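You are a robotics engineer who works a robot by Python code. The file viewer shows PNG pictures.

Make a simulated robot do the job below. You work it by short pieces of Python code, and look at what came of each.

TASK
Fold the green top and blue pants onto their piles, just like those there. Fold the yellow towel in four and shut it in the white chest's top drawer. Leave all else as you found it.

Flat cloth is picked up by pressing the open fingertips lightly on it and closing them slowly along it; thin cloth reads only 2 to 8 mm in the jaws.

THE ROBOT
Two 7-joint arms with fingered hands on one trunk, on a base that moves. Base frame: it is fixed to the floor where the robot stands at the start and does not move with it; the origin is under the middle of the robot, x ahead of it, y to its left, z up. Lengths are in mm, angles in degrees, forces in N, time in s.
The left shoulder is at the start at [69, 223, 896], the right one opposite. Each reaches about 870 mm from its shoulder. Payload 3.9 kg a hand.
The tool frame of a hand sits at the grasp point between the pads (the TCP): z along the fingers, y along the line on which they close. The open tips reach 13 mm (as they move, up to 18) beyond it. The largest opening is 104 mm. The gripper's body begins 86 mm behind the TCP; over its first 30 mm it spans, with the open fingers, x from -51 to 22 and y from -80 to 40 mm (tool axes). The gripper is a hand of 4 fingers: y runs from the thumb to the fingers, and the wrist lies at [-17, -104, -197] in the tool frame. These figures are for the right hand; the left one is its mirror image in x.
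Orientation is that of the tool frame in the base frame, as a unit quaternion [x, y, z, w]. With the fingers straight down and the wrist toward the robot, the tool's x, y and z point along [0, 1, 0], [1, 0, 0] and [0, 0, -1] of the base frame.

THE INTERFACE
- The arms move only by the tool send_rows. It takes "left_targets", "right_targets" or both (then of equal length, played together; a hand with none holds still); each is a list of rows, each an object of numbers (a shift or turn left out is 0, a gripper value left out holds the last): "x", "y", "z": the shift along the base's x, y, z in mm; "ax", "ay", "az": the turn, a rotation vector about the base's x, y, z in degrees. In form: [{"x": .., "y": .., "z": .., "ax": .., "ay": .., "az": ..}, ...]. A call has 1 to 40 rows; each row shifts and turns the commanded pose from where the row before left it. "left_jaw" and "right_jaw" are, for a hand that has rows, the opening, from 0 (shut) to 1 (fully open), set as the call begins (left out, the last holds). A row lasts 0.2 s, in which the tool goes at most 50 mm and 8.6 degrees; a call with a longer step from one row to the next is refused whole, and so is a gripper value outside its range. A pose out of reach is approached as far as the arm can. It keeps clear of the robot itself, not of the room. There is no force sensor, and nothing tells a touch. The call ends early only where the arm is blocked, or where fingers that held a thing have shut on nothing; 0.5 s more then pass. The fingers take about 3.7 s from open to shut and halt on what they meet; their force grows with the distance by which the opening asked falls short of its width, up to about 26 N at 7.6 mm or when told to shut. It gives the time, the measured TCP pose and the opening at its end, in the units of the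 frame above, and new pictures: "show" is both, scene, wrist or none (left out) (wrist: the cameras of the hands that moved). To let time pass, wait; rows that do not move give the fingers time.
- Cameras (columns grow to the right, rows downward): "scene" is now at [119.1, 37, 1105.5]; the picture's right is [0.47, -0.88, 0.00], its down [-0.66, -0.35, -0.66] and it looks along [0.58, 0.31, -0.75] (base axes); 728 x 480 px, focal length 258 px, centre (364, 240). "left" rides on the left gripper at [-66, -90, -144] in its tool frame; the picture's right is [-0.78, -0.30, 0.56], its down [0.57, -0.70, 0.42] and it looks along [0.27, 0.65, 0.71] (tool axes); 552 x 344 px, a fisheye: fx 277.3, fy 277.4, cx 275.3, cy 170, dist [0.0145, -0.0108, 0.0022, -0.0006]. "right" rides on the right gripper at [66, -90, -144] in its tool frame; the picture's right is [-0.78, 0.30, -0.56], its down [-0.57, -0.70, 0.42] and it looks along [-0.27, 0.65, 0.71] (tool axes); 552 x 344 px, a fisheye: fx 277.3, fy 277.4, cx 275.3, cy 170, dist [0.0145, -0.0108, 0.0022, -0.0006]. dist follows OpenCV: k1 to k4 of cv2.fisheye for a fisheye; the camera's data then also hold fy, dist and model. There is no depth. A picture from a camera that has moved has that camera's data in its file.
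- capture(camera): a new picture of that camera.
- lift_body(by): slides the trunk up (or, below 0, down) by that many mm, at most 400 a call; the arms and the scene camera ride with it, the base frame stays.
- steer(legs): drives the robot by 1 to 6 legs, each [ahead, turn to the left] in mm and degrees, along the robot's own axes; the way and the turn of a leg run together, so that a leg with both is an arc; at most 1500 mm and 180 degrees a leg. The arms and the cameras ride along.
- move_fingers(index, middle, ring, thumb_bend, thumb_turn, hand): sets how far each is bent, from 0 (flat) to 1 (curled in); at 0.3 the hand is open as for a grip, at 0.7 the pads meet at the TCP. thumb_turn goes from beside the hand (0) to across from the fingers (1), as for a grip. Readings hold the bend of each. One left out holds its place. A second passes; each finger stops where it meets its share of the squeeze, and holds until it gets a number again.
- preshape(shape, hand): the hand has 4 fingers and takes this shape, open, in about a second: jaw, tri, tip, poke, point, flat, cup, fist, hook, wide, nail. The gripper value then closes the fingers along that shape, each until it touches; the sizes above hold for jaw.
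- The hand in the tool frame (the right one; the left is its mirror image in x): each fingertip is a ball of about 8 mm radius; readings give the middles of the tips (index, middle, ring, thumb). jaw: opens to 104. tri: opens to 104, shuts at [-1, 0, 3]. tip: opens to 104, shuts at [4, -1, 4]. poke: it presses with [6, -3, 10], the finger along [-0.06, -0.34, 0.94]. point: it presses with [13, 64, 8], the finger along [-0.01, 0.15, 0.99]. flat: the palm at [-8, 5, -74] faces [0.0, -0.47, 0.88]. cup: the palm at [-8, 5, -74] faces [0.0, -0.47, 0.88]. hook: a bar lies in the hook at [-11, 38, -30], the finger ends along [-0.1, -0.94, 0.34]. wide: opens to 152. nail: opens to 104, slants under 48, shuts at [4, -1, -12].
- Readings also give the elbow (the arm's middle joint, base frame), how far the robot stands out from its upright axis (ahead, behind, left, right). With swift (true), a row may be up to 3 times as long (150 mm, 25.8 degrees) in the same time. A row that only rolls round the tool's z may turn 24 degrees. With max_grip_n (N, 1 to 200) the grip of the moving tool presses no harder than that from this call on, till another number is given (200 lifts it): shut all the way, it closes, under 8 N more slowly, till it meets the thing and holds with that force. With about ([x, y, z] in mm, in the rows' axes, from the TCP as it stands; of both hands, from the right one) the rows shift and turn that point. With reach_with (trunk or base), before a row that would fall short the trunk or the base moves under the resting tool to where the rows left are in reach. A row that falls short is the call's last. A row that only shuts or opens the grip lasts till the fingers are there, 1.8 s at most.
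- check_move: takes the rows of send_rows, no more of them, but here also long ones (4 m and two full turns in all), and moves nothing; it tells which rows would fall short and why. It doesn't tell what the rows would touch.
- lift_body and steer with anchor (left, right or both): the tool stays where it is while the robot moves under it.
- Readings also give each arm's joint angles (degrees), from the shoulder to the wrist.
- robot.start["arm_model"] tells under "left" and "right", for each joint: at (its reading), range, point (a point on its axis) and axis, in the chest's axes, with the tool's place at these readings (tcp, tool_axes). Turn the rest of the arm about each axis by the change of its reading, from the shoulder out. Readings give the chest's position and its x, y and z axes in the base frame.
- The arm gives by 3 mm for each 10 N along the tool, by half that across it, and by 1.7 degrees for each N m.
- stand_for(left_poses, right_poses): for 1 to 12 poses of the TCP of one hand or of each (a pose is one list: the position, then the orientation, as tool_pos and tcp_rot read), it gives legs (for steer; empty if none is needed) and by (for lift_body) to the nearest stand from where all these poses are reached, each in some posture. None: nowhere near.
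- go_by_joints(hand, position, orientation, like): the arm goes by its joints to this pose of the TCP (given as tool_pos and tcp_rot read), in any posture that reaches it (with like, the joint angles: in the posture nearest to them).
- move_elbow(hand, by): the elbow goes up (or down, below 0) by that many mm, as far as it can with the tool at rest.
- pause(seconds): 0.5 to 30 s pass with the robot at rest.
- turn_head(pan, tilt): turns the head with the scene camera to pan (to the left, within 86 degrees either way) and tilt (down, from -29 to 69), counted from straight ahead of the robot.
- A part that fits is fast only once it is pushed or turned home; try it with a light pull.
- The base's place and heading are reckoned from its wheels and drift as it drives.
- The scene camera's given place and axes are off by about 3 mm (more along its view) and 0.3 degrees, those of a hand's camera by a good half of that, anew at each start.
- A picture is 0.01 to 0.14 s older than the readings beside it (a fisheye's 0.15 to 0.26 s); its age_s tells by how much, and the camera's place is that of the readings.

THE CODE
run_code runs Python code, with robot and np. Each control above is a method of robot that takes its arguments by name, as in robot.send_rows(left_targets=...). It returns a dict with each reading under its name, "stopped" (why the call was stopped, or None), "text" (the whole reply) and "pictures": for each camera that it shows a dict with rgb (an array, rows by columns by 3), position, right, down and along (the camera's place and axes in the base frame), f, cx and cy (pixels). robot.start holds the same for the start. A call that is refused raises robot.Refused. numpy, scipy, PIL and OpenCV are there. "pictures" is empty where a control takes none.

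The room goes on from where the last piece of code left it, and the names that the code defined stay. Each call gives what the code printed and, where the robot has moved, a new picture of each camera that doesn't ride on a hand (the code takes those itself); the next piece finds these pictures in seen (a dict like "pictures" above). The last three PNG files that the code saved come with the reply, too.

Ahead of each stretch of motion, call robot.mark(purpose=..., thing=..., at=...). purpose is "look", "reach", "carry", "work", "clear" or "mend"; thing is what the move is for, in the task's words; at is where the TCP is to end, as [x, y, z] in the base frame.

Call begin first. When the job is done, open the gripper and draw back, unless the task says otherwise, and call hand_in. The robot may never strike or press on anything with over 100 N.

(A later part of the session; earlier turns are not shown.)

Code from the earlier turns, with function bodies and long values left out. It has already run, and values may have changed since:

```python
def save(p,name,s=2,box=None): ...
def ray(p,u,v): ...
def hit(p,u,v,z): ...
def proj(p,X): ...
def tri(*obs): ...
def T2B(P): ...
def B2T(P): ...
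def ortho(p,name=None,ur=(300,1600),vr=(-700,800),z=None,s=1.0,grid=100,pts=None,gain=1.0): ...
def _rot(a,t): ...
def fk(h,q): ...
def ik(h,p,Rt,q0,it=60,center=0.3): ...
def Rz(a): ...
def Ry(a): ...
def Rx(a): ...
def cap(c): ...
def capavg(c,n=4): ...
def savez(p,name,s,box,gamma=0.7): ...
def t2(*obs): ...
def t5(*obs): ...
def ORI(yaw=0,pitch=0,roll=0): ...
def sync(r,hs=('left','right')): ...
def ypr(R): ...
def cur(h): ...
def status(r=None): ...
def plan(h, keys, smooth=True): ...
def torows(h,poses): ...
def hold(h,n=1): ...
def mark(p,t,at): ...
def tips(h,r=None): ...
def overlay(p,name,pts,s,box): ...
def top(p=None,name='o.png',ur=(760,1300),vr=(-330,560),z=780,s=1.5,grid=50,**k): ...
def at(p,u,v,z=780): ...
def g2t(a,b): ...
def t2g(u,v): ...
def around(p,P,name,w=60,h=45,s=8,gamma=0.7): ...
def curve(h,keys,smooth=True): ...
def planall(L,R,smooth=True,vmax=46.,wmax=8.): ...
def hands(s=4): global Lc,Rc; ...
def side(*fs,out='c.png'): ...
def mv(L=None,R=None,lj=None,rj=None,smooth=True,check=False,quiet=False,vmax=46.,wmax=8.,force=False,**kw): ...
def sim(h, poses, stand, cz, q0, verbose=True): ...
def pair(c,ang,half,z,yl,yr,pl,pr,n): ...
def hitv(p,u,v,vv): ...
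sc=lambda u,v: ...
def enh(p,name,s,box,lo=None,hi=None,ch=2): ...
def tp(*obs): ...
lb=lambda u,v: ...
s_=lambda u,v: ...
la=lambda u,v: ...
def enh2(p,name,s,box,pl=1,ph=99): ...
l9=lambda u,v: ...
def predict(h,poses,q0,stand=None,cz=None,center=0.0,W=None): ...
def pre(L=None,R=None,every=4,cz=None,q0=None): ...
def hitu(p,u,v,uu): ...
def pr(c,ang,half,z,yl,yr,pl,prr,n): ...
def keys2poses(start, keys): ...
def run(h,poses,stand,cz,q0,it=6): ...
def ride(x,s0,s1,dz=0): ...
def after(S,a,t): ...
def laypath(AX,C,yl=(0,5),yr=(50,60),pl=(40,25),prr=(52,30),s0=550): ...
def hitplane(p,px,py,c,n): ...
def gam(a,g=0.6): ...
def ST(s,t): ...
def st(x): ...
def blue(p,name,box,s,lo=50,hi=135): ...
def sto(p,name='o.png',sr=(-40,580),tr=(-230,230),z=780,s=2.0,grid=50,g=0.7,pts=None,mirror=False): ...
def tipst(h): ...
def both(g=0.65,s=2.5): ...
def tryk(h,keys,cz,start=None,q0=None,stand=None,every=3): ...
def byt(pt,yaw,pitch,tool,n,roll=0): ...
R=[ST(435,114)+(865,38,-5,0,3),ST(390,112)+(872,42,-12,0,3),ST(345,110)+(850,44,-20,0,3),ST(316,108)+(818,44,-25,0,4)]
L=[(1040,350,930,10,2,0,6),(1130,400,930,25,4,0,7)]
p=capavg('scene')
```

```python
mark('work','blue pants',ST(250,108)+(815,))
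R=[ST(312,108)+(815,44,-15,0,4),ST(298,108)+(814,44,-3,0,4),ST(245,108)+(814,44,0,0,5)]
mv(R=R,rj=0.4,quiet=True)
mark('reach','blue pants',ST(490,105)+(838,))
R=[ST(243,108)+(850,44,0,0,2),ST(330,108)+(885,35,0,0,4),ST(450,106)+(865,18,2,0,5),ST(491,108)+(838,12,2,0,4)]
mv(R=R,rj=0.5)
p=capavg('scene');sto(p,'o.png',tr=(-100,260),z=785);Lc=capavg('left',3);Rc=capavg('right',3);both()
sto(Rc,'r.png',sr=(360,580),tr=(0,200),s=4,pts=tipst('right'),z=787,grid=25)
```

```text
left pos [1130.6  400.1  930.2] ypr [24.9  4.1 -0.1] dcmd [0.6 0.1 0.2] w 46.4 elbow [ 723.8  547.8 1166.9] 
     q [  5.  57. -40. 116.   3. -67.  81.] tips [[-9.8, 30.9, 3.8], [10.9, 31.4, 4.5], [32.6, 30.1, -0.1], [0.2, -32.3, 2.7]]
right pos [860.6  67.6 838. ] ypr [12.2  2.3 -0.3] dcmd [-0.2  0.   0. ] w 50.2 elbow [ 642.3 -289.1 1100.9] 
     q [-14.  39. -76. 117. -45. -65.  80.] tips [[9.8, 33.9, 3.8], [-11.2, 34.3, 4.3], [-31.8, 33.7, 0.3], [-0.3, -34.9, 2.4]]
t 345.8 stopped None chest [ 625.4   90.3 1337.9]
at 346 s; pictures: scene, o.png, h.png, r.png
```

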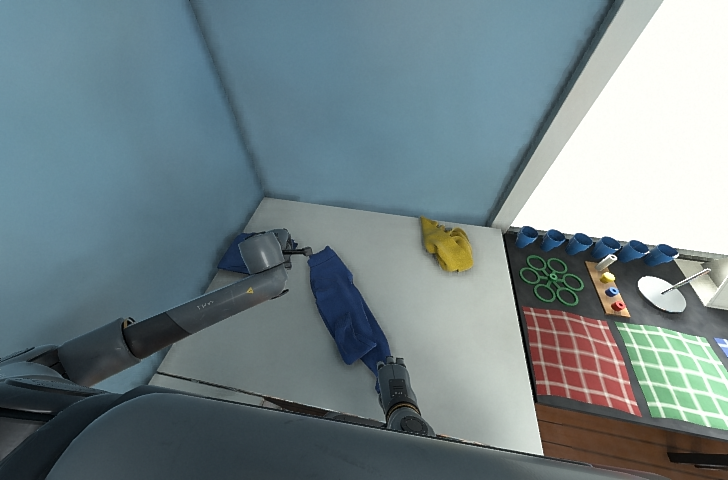

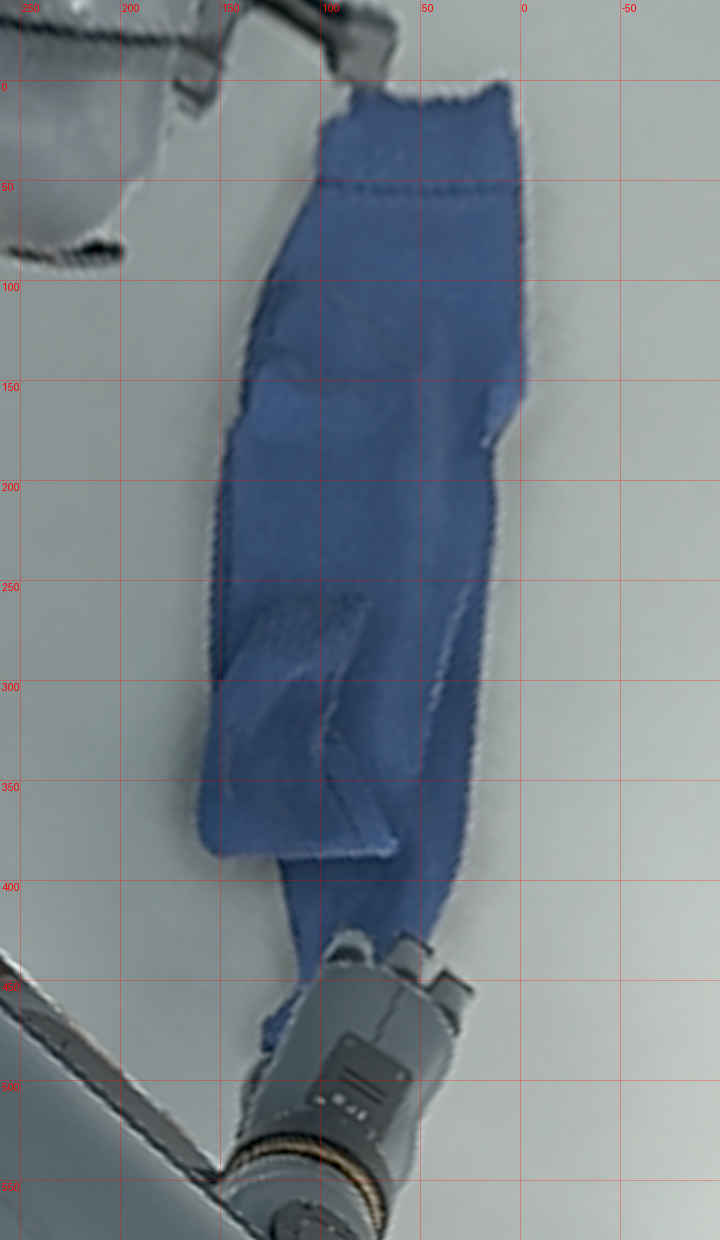

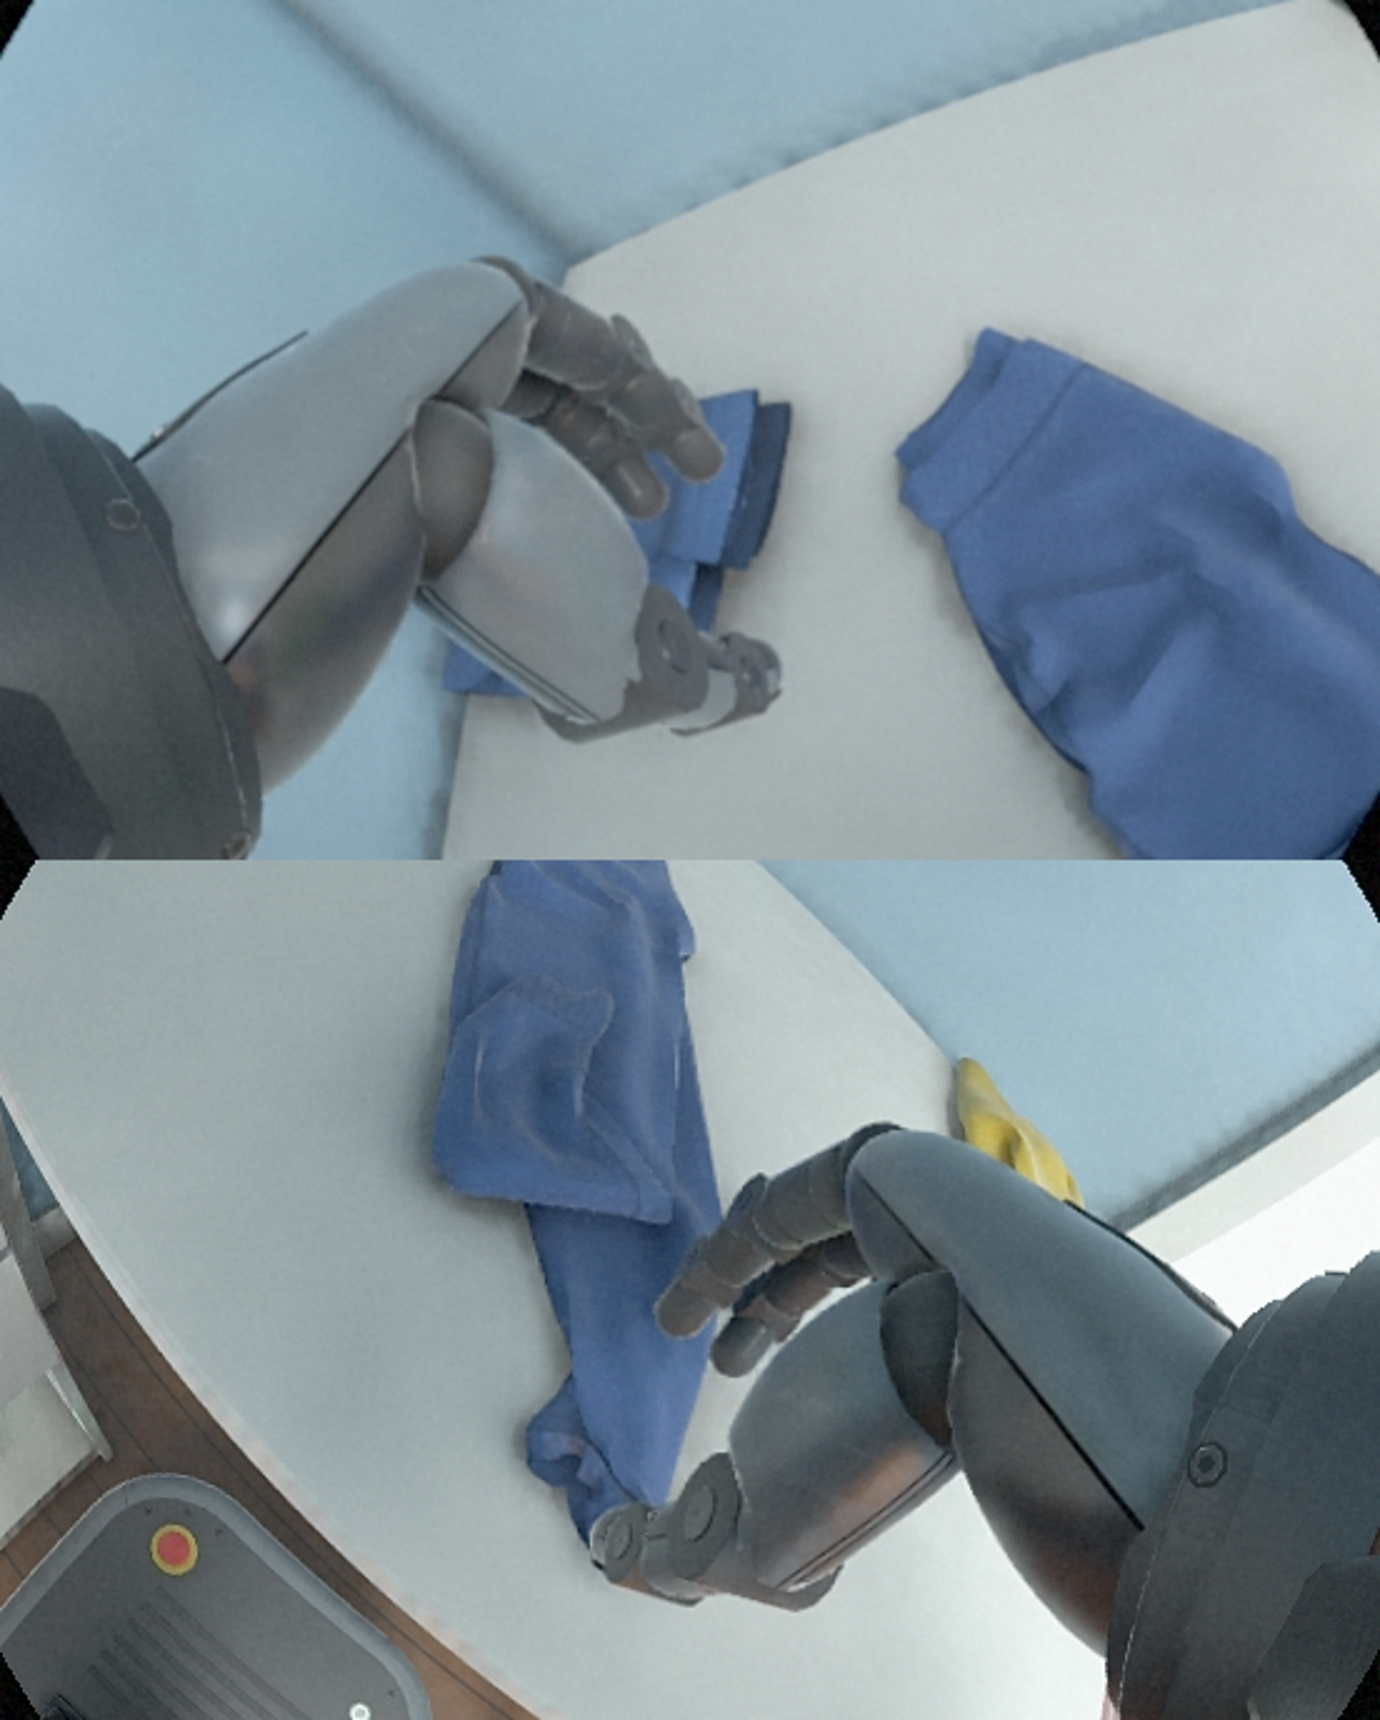

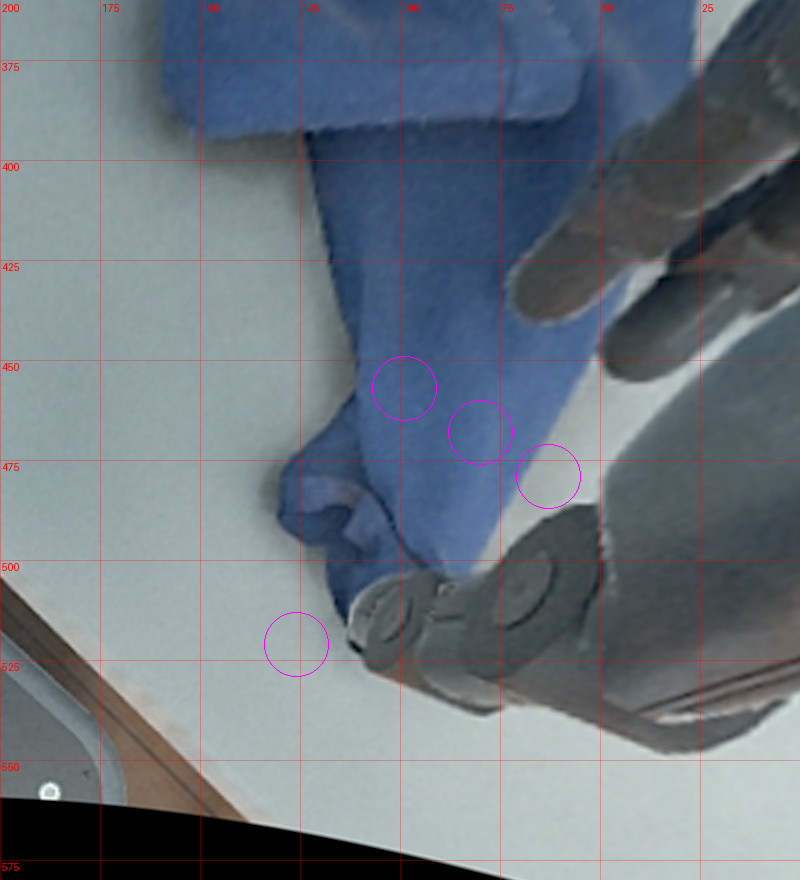

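```python
mv(R=[ST(495,108)+(805,12,2,0,3),ST(495,108)+(791.5,12,2,0,3)],rj=0.46,quiet=True)
mv(R=[ST(481,99)+(791.5,12,2,0,8),ST(481,99)+(791.5,12,2,0,4)],rj=0,smooth=False,quiet=True)
mark('work','blue pants',ST(342,95)+(826,))
mv(R=[ST(470,99)+(830,20,0,0,3),ST(440,98)+(858,34,-5,0,3),ST(400,96)+(866,48,-12,0,3),ST(365,95)+(850,58,-20,0,3),ST(340,94)+(826,62,-25,0,4)])
p=capavg('scene');sto(p,'o.png',tr=(-100,260),z=785);Lc=capavg('left',3);Rc=capavg('right',3);both()
sto(Rc,'r.png',sr=(230,480),tr=(0,200),s=4,z=792,grid=25)
```

```text
left pos [1130.7  400.   930. ] ypr [24.9  4.1 -0.1] dcmd [ 0.7 -0.   0. ] w 46.4 elbow [ 723.8  547.8 1167.2] 
     q [  5.  57. -40. 116.   3. -67.  81.] tips [[-9.8, 30.9, 3.8], [10.9, 31.4, 4.5], [32.6, 30.1, -0.1], [0.2, -32.3, 2.7]]
right pos [979.1 162.4 826.5] ypr [ 61.9 -24.8  -0.4] dcmd [ 0.  -0.   0.5] w 0.0 elbow [ 874.6 -182.7 1105. ] 
     q [ 32.  20. -78.  98.  30. -73.  23.] tips [[7.0, 1.9, 5.2], [-10.7, 6.5, 5.1], [-29.5, 0.7, -0.4], [-3.0, -7.6, 3.1]]
t 354.0 stopped None chest [ 625.8   89.8 1338. ]
at 354 s; pictures: scene, o.png, h.png, r.png
```

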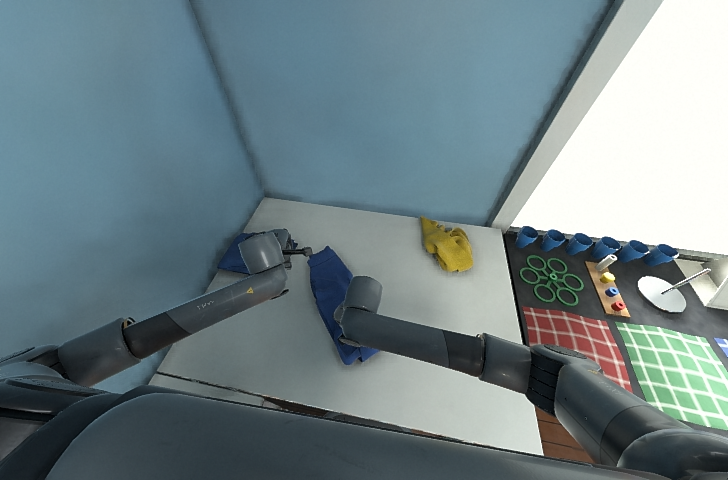

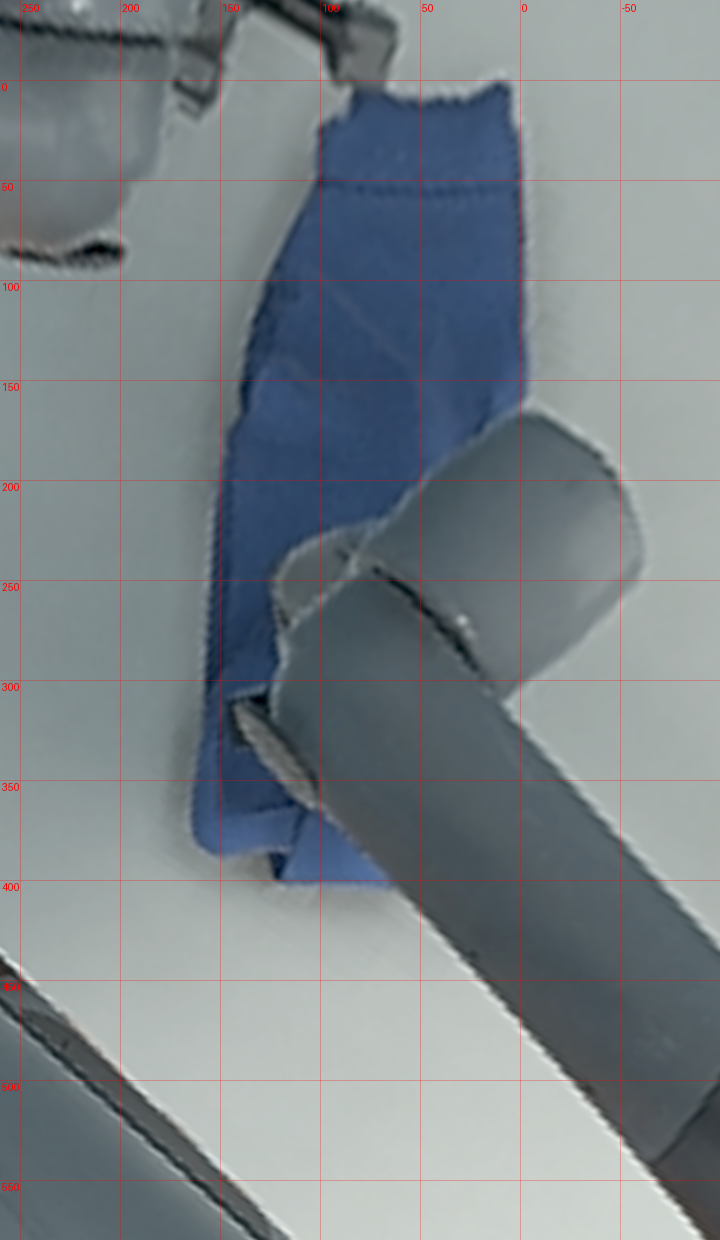

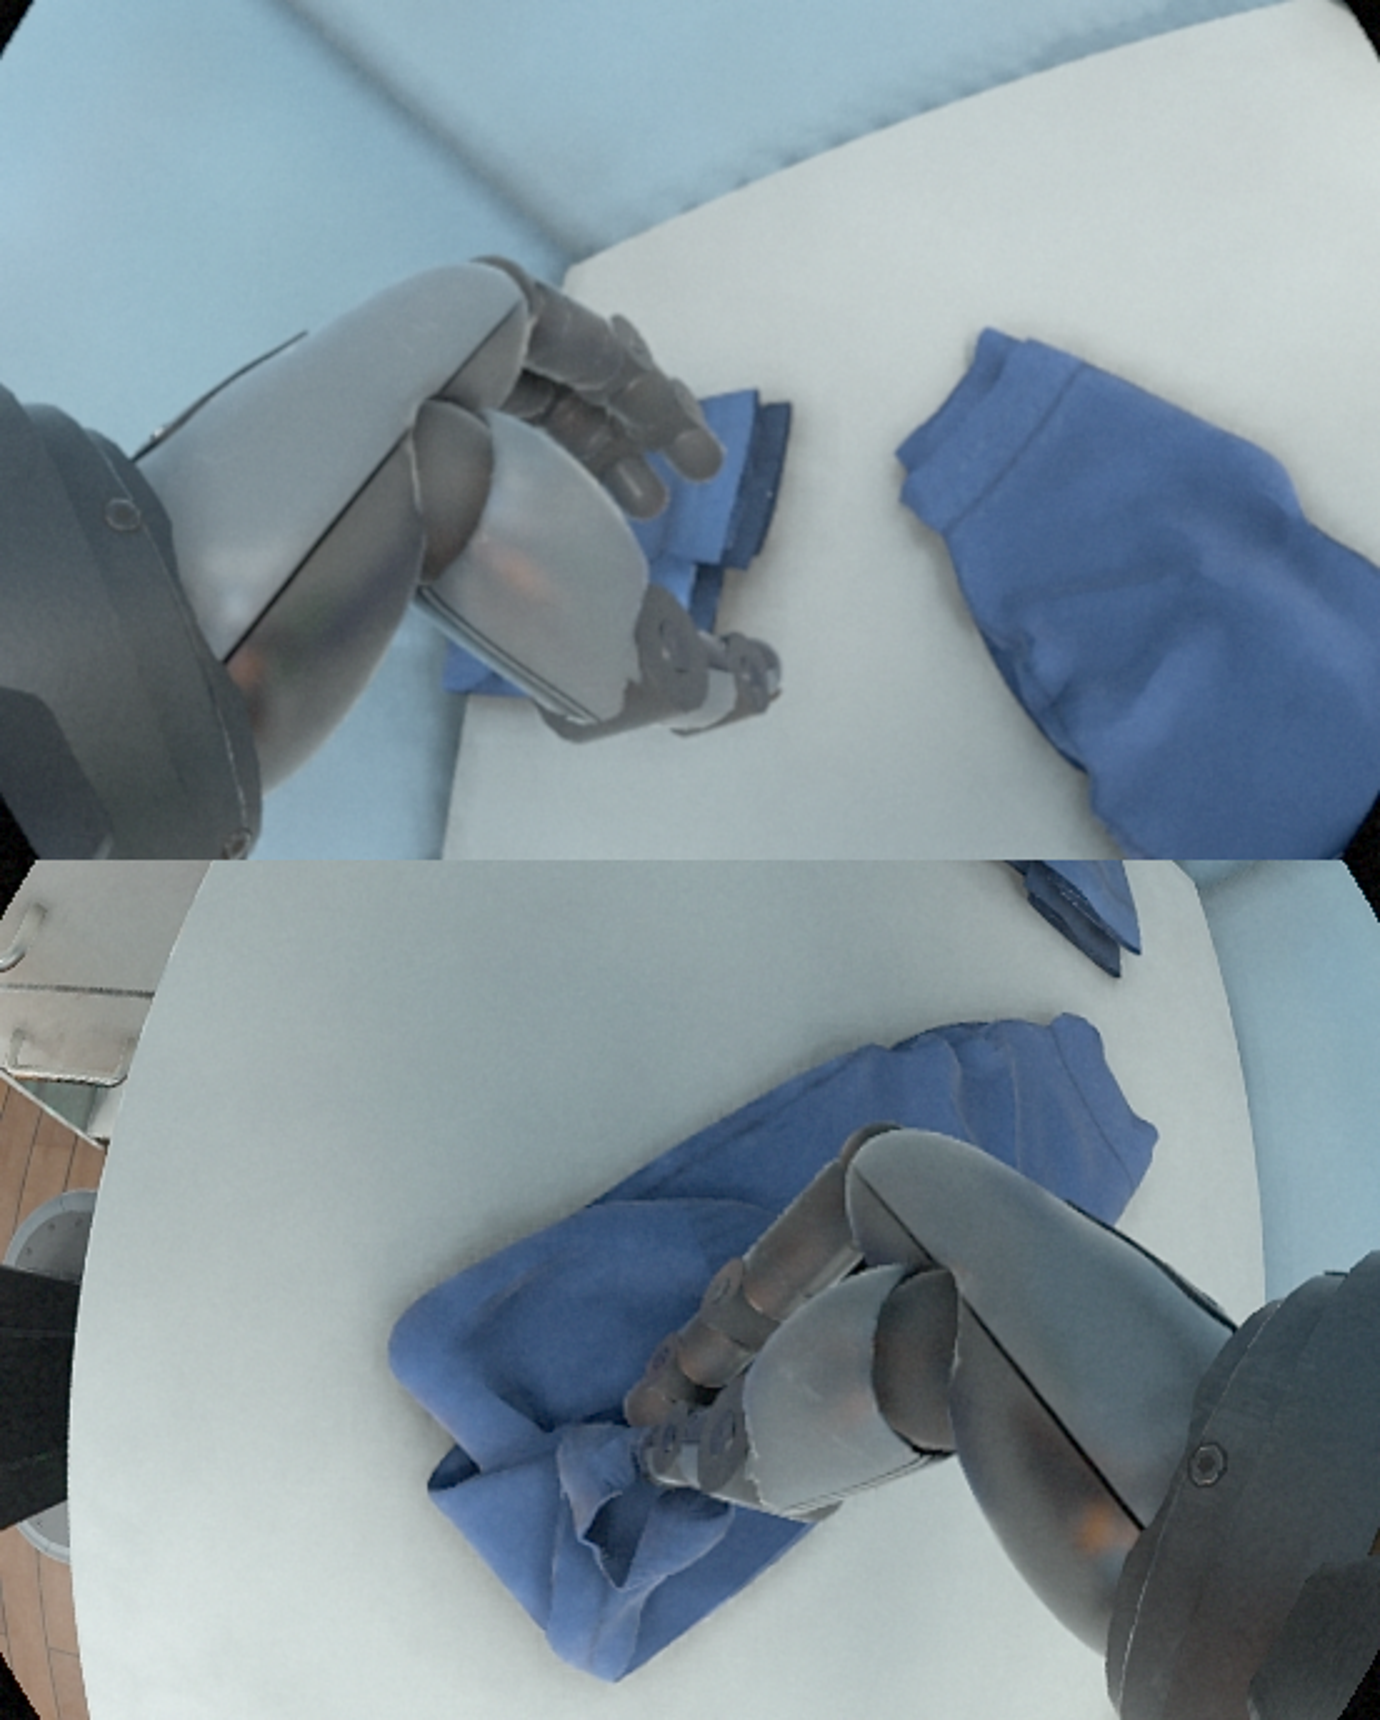

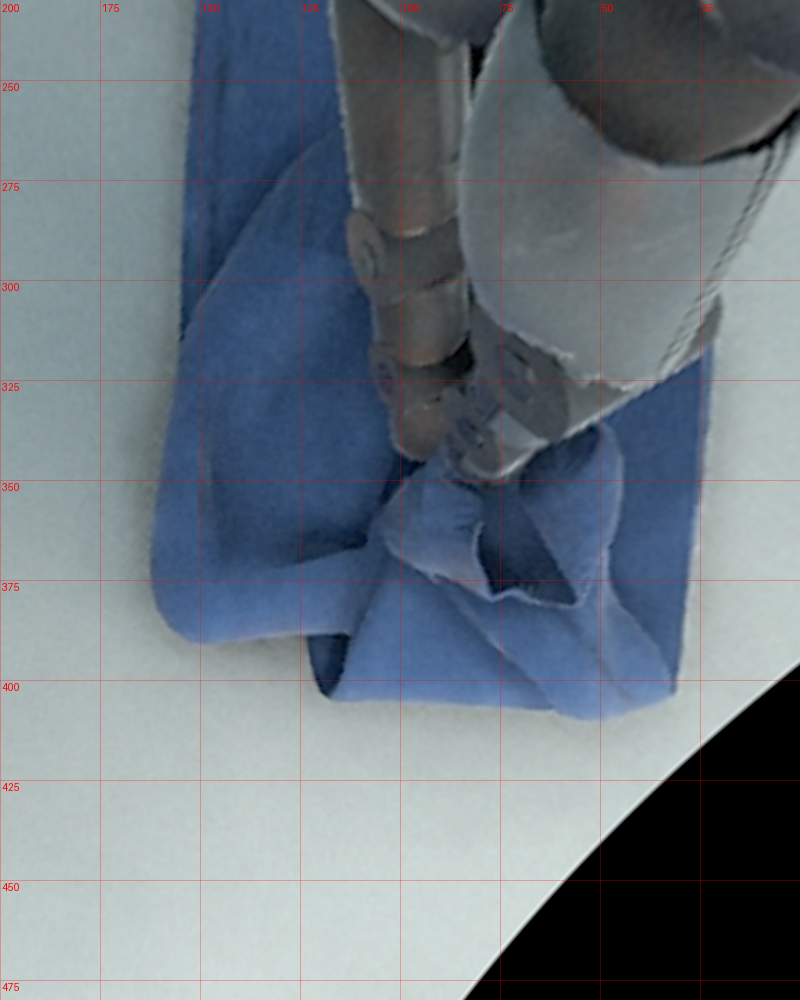

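```python
mv(R=[ST(332,90)+(822,56,-25,0,3)],quiet=True)
mark('work','blue pants',ST(235,84)+(820,))
R=[ST(334,86)+(826,50,-22,0,5),ST(346,82)+(828,46,-6,0,5),ST(350,80)+(820,44,7,0,4),ST(300,82)+(821,44,7,0,5),ST(245,84)+(820,44,7,0,5)]
mv(R=R,rj=0.6,quiet=True)
mark('reach','blue pants',ST(25,48)+(840,))
R=[ST(245,80)+(860,44,7,0,2),ST(330,-60)+(900,40,7,0,6),ST(400,-170)+(900,35,7,0,5)]
L=[(1160,385,915,30,4,0,4),ST(25,48)+(842,44,3,0,9)]
pre(L=L,R=R,every=6)
mv(L=L,R=R,lj=0.55,rj=0.5)
p=capavg('scene');sto(p,'o.png',tr=(-100,260),z=785);Lc=capavg('left',3);Rc=capavg('right',3);both()
sto(Lc,'l.png',sr=(-60,200),tr=(-60,180),s=3.5,pts=tipst('left'),z=787,grid=25)
```

```text
left 0 [1137.2  396.3  927.2] q [  6.  55. -41. 114.   3. -68.  81.] e 0 elbow [ 731.  542. 1161.]
left 6 [1184.5  373.2  897. ] q [ 16.  43. -45.  99.   0. -73.  86.] e 0 elbow [ 781.  496. 1128.]
left 12 [1237.7  348.2  842. ] q [ 26.  29. -49.  74.  -2. -72.  94.] e 0 elbow [ 838.  427. 1112.]
left 12 [1237.7  348.2  842. ] q [ 26.  29. -49.  74.  -2. -72.  94.] e 0 elbow [ 838.  427. 1112.]
right 0 [1055.3  220.4  843.1] q [ 21.  20. -72.  93.  -5. -45.  47.] e 0 elbow [ 827. -189. 1079.]
right 6 [1087.    88.2  898.6] q [ 19.  43. -64. 113.   7. -45.  42.] e 0 elbow [ 816. -299. 1128.]
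right 12 [1119.4  -69.2  900. ] q [ 13.  65. -56. 115.  17. -29.  42.] e 0 elbow [ 781. -376. 1201.]
right 12 [1119.4  -69.2  900. ] q [ 13.  65. -56. 115.  17. -29.  42.] e 0 elbow [ 781. -376. 1201.]
left pos [1238.5  349.2  841.6] ypr [44.1  3.1 -0.1] dcmd [ 0.8  1.  -0.4] w 55.3 elbow [ 839.1  426.  1112. ] 
     q [ 26.  28. -49.  74.  -2. -71.  94.] tips [[-10.2, 36.2, 4.3], [11.3, 35.8, 3.3], [32.4, 36.0, -0.9], [-0.8, -36.9, 3.4]]
right pos [1118.7  -68.9  899.9] ypr [34.9  7.1 -0.3] dcmd [-0.7  0.3 -0.1] w 51.5 elbow [ 778.4 -376.  1198.8] 
     q [ 12.  64. -55. 116.  16. -29.  41.] tips [[10.0, 33.3, 4.0], [-10.5, 33.7, 4.1], [-31.7, 33.7, 0.0], [-0.4, -35.0, 2.8]]
t 363.5 stopped None chest [ 625.3   90.5 1337.8]
at 364 s; pictures: scene, o.png, h.png, l.png
```

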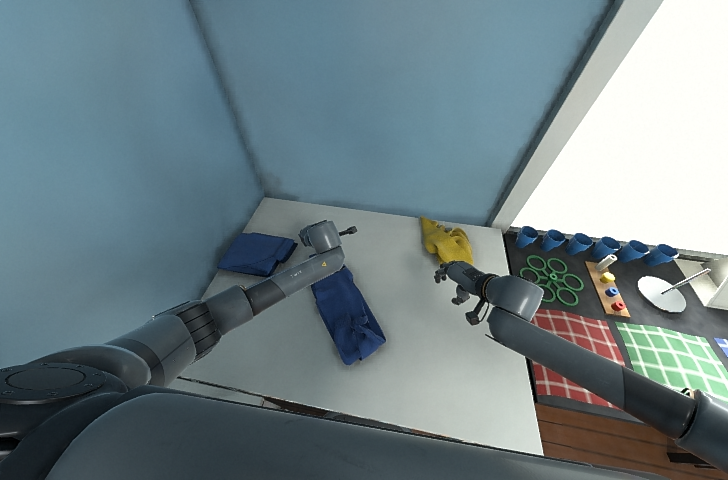

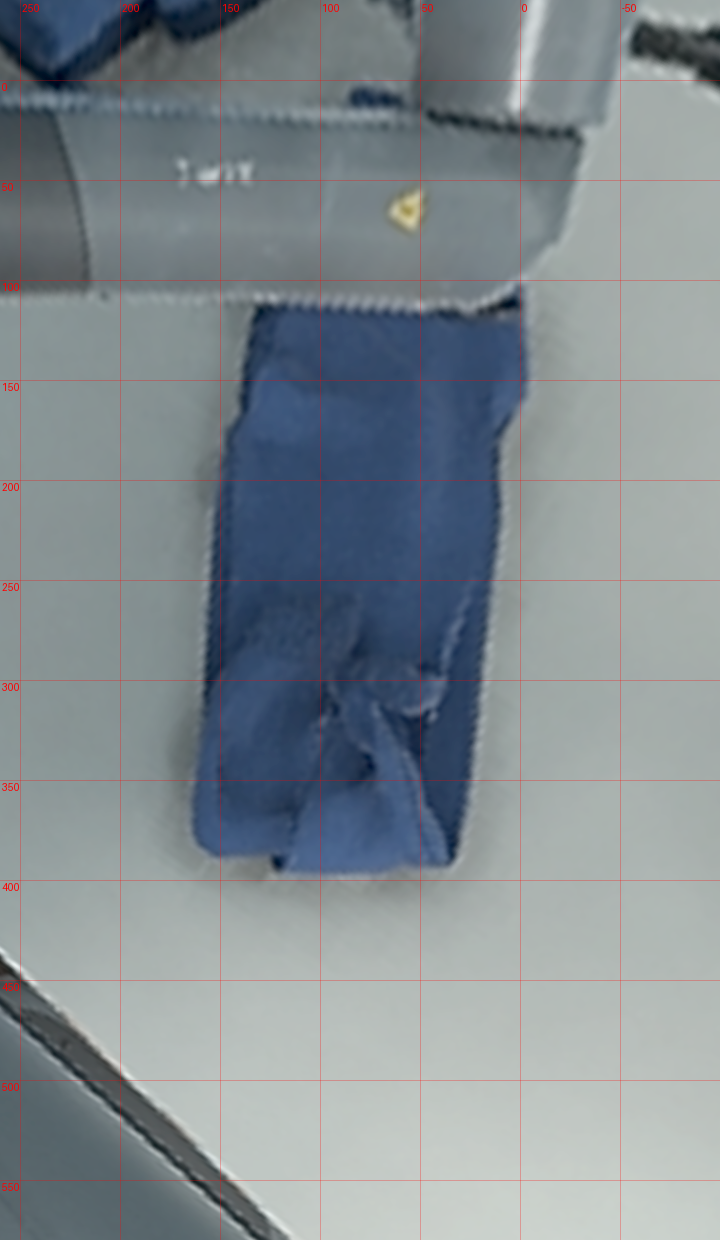

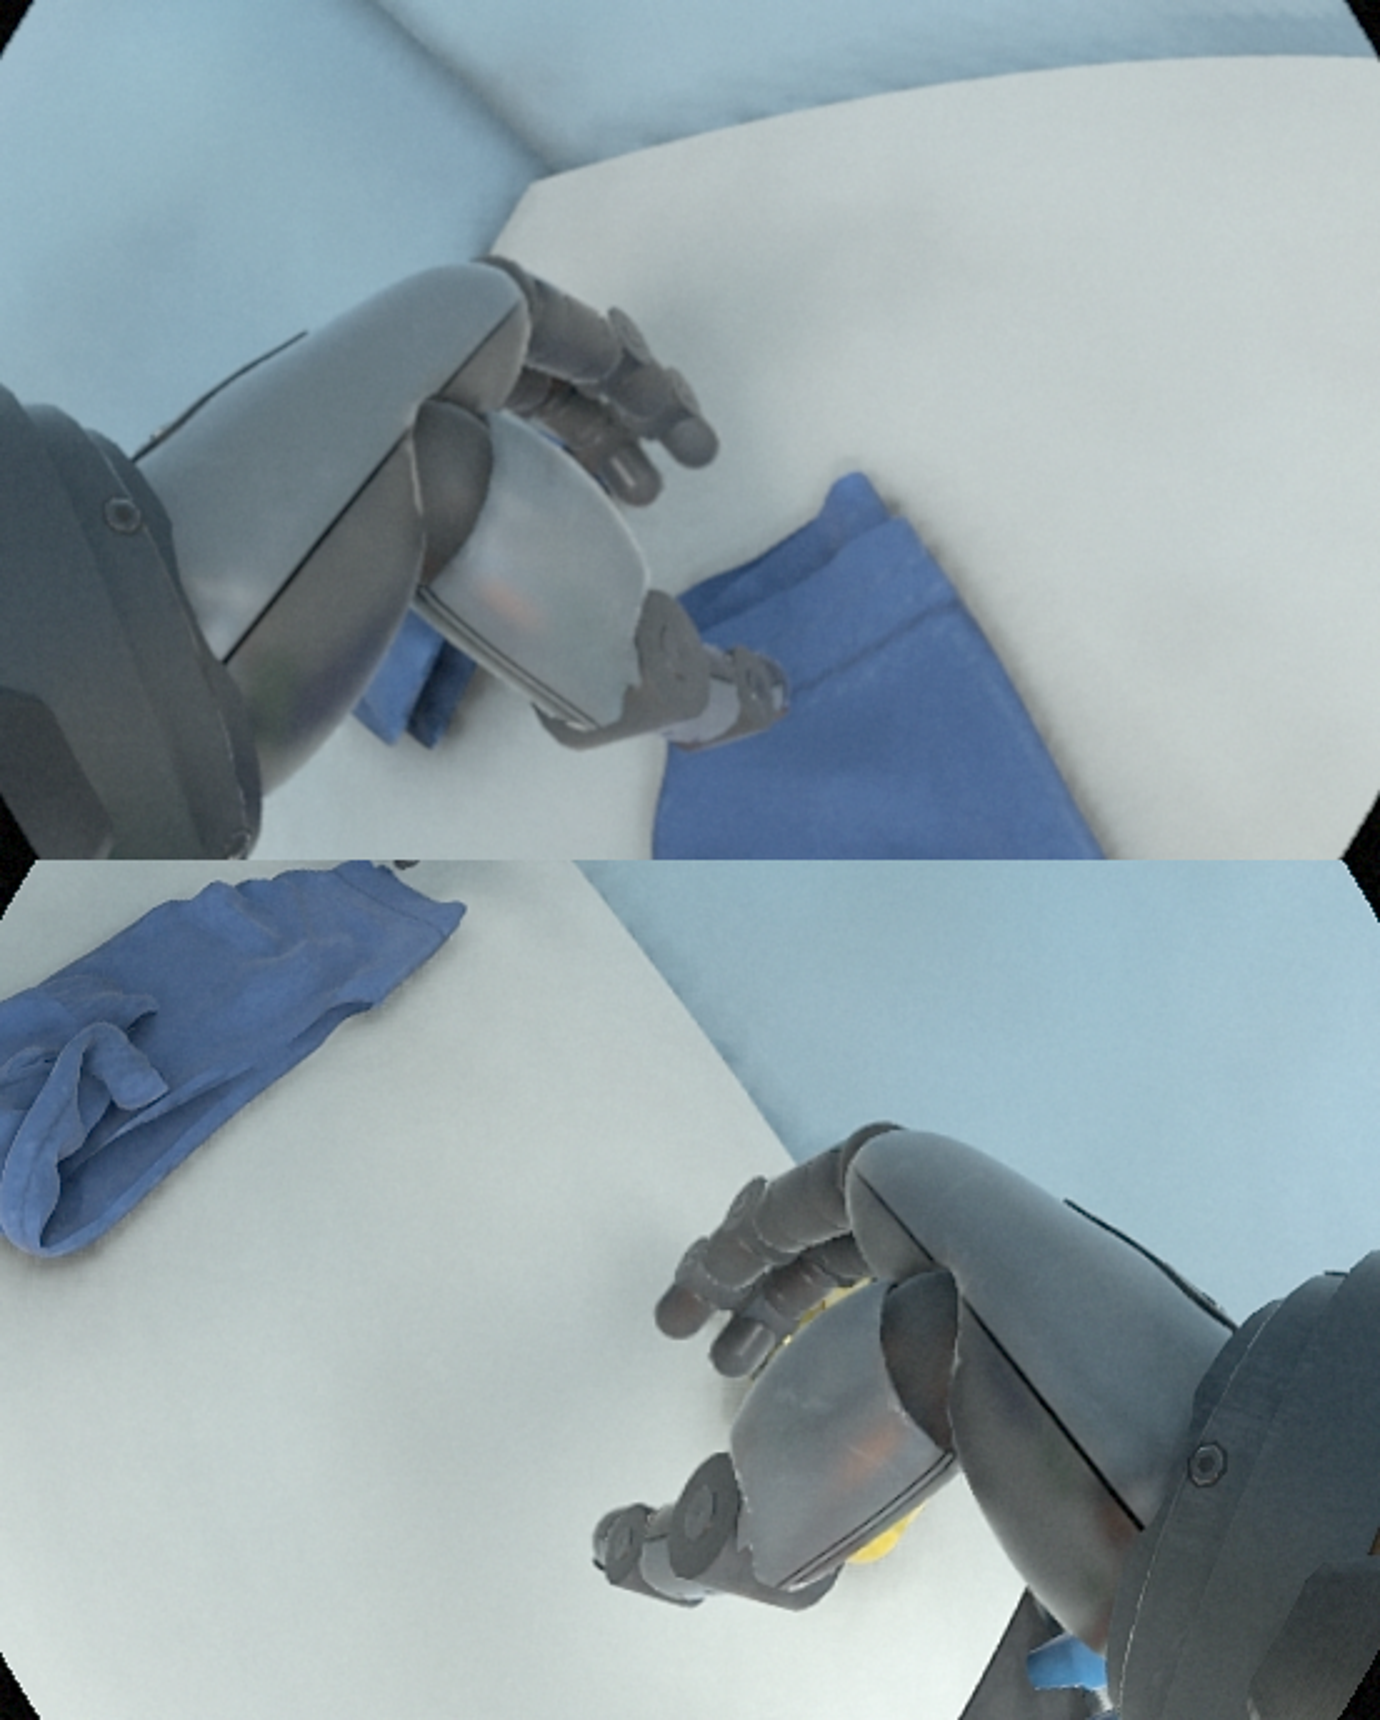

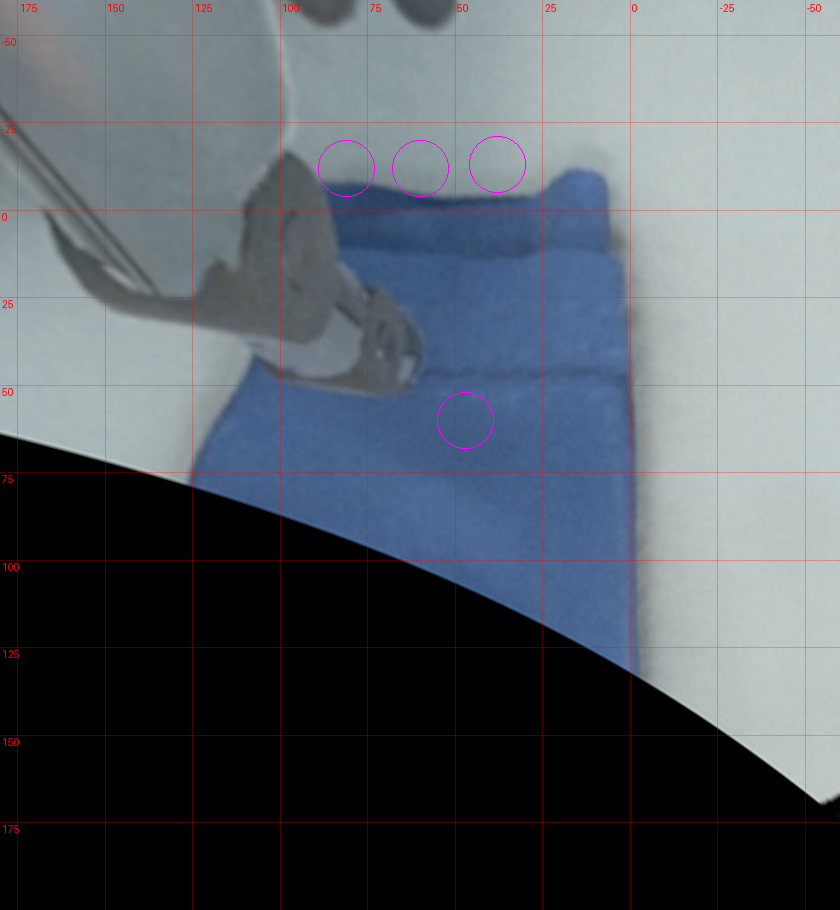

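```python
La=[ST(17,50)+(806,44,3,0,3),ST(17,50)+(794,44,3,0,3),ST(41,50)+(794,44,3,0,4)]
Lb=[ST(56,50)+(840,44,3,0,3),ST(110,50)+(900,44,6,0,4),ST(175,51)+(932,44,10,0,4),ST(230,52)+(938,44,14,0,3),ST(288,52)+(918,44,19,0,3),ST(332,52)+(875,44,24,0,3),ST(356,52)+(836,44,28,0,4)]
pre(L=La+Lb,every=3);mv(L=La+Lb,check=True)
```

```text
left 0 [1239.8  351.6  826.9] q [ 27.  27. -50.  70.  -2. -69.  95.] e 0 elbow [ 840.  422. 1111.]
left 3 [1242.   355.2  800.2] q [ 28.  25. -51.  63.  -3. -64.  96.] e 0 elbow [ 845.  410. 1108.]
left 6 [1240.   353.3  794. ] q [ 27.  25. -51.  62.  -4. -64.  97.] e 0 elbow [ 844.  407. 1107.]
left 9 [1224.8  338.5  794. ] q [ 25.  25. -52.  66.  -5. -66.  98.] e 0 elbow [ 834.  409. 1101.]
left 12 [1214.   328.1  840. ] q [ 23.  28. -49.  78.  -5. -75.  95.] e 0 elbow [ 823.  425. 1102.]
left 15 [1186.2  301.3  887.6] q [ 20.  29. -49.  92.  -8. -85.  95.] e 0 elbow [ 807.  432. 1098.]
left 18 [1152.4  269.2  919.7] q [ 17.  28. -51. 100. -14. -94.  96.] e 0 elbow [ 794.  427. 1090.]
left 21 [1114.7  234.   934.9] q [  15.   24.  -56.  105.  -22. -101.   97.] e 0 elbow [ 780.  412. 1078.]
left 24 [1073.2  195.   934.8] q [  11.   19.  -62.  104.  -33. -106.  100.] e 0 elbow [ 761.  386. 1065.]
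left 27 [1033.6  156.6  905.4] q [   7.   13.  -68.   96.  -44. -106.  105.] e 0 elbow [ 734.  353. 1053.]
left 30 [1008.   131.9  863.7] q [   3.    7.  -71.   83.  -52. -104.  112.] e 0 elbow [ 712.  322. 1048.]
left 33 [996.8 121.1 836. ] q [   1.    2.  -71.   74.  -57. -101.  117.] e 0 elbow [ 701.  300. 1048.]
left 33 [996.8 121.1 836. ] q [   1.    2.  -71.   74.  -57. -101.  117.] e 0 elbow [ 701.  300. 1048.]
rows 34 | every row is in reach
at 364 s; pictures: scene
```

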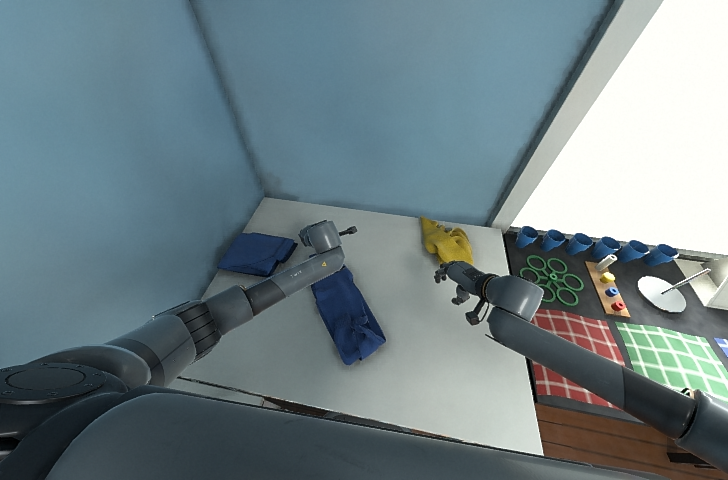

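```python
mv(L=La[:2])
mv(L=[ST(42,50)+(794,44,3,0,10),ST(42,50)+(794,44,3,0,5)],lj=0,smooth=False)
mark('work','blue pants',ST(356,52)+(836,))
mv(L=[ST(56,50)+(840,44,3,0,4),ST(85,50)+(875,44,5,0,3)])
Lc=capavg('left',3);Rc=capavg('right',3);both()
```

```text
left pos [1243.7  354.6  797.7] ypr [43.8  2.9 -0.2] dcmd [ 1.7 -0.6  3.7] w 55.4 elbow [ 846.2  407.2 1108. ] 
     q [ 28.  25. -51.  62.  -3. -63.  96.] tips [[-10.2, 36.2, 4.3], [11.3, 35.8, 3.3], [32.4, 36.0, -0.9], [0.7, -37.6, 2.9]]
right pos [1118.6  -69.1  900.2] ypr [34.9  7.2 -0.3] dcmd [-0.8  0.1  0.2] w 51.5 elbow [ 778.4 -376.  1198.8] 
     q [ 12.  64. -55. 115.  16. -29.  41.] tips [[10.0, 33.3, 4.0], [-10.5, 33.7, 4.1], [-31.7, 33.7, 0.0], [-0.4, -35.0, 2.8]]
t 365.2 stopped None chest [ 625.    89.7 1338.1]
left pos [1225.8  337.6  797.5] ypr [44.   3.2 -0.1] dcmd [ 1.7 -0.2  3.5] w 0.0 elbow [ 836.2  411.2 1104.1] 
     q [ 26.  25. -53.  66.  -5. -66.  99.] tips [[-7.0, 4.7, 5.0], [11.4, 4.9, 4.9], [29.3, -0.1, 1.4], [1.7, -12.0, 2.5]]
right pos [1118.6  -69.4  900.4] ypr [34.9  7.2 -0.3] dcmd [-0.8 -0.2  0.4] w 51.5 elbow [ 778.3 -375.9 1199.9] 
     q [ 12.  64. -55. 116.  16. -29.  41.] tips [[10.0, 33.3, 4.0], [-10.5, 33.7, 4.1], [-31.7, 33.7, 0.0], [-0.4, -35.0, 2.8]]
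t 368.3 stopped None chest [ 624.9   89.6 1338.2]
left pos [1193.4  307.8  875.2] ypr [44.   5.1 -0.1] dcmd [ 0.3 -0.1  0.2] w 0.0 elbow [ 812.8  435.4 1102. ] 
     q [ 21.  30. -50.  89.  -7. -83.  96.] tips [[-7.0, 4.7, 5.0], [11.4, 4.9, 4.9], [29.3, -0.1, 1.4], [1.4, -11.2, 3.4]]
right pos [1119.   -69.2  900.3] ypr [34.9  7.1 -0.3] dcmd [-0.4  0.   0.3] w 51.5 elbow [ 778.5 -376.1 1199. ] 
     q [ 13.  64. -55. 116.  17. -29.  41.] tips [[10.0, 33.3, 4.0], [-10.5, 33.7, 4.1], [-31.7, 33.7, 0.0], [-0.4, -35.0, 2.8]]
t 370.3 stopped None chest [ 625.4   89.9 1337.6]
at 370 s; pictures: scene, h.png
```

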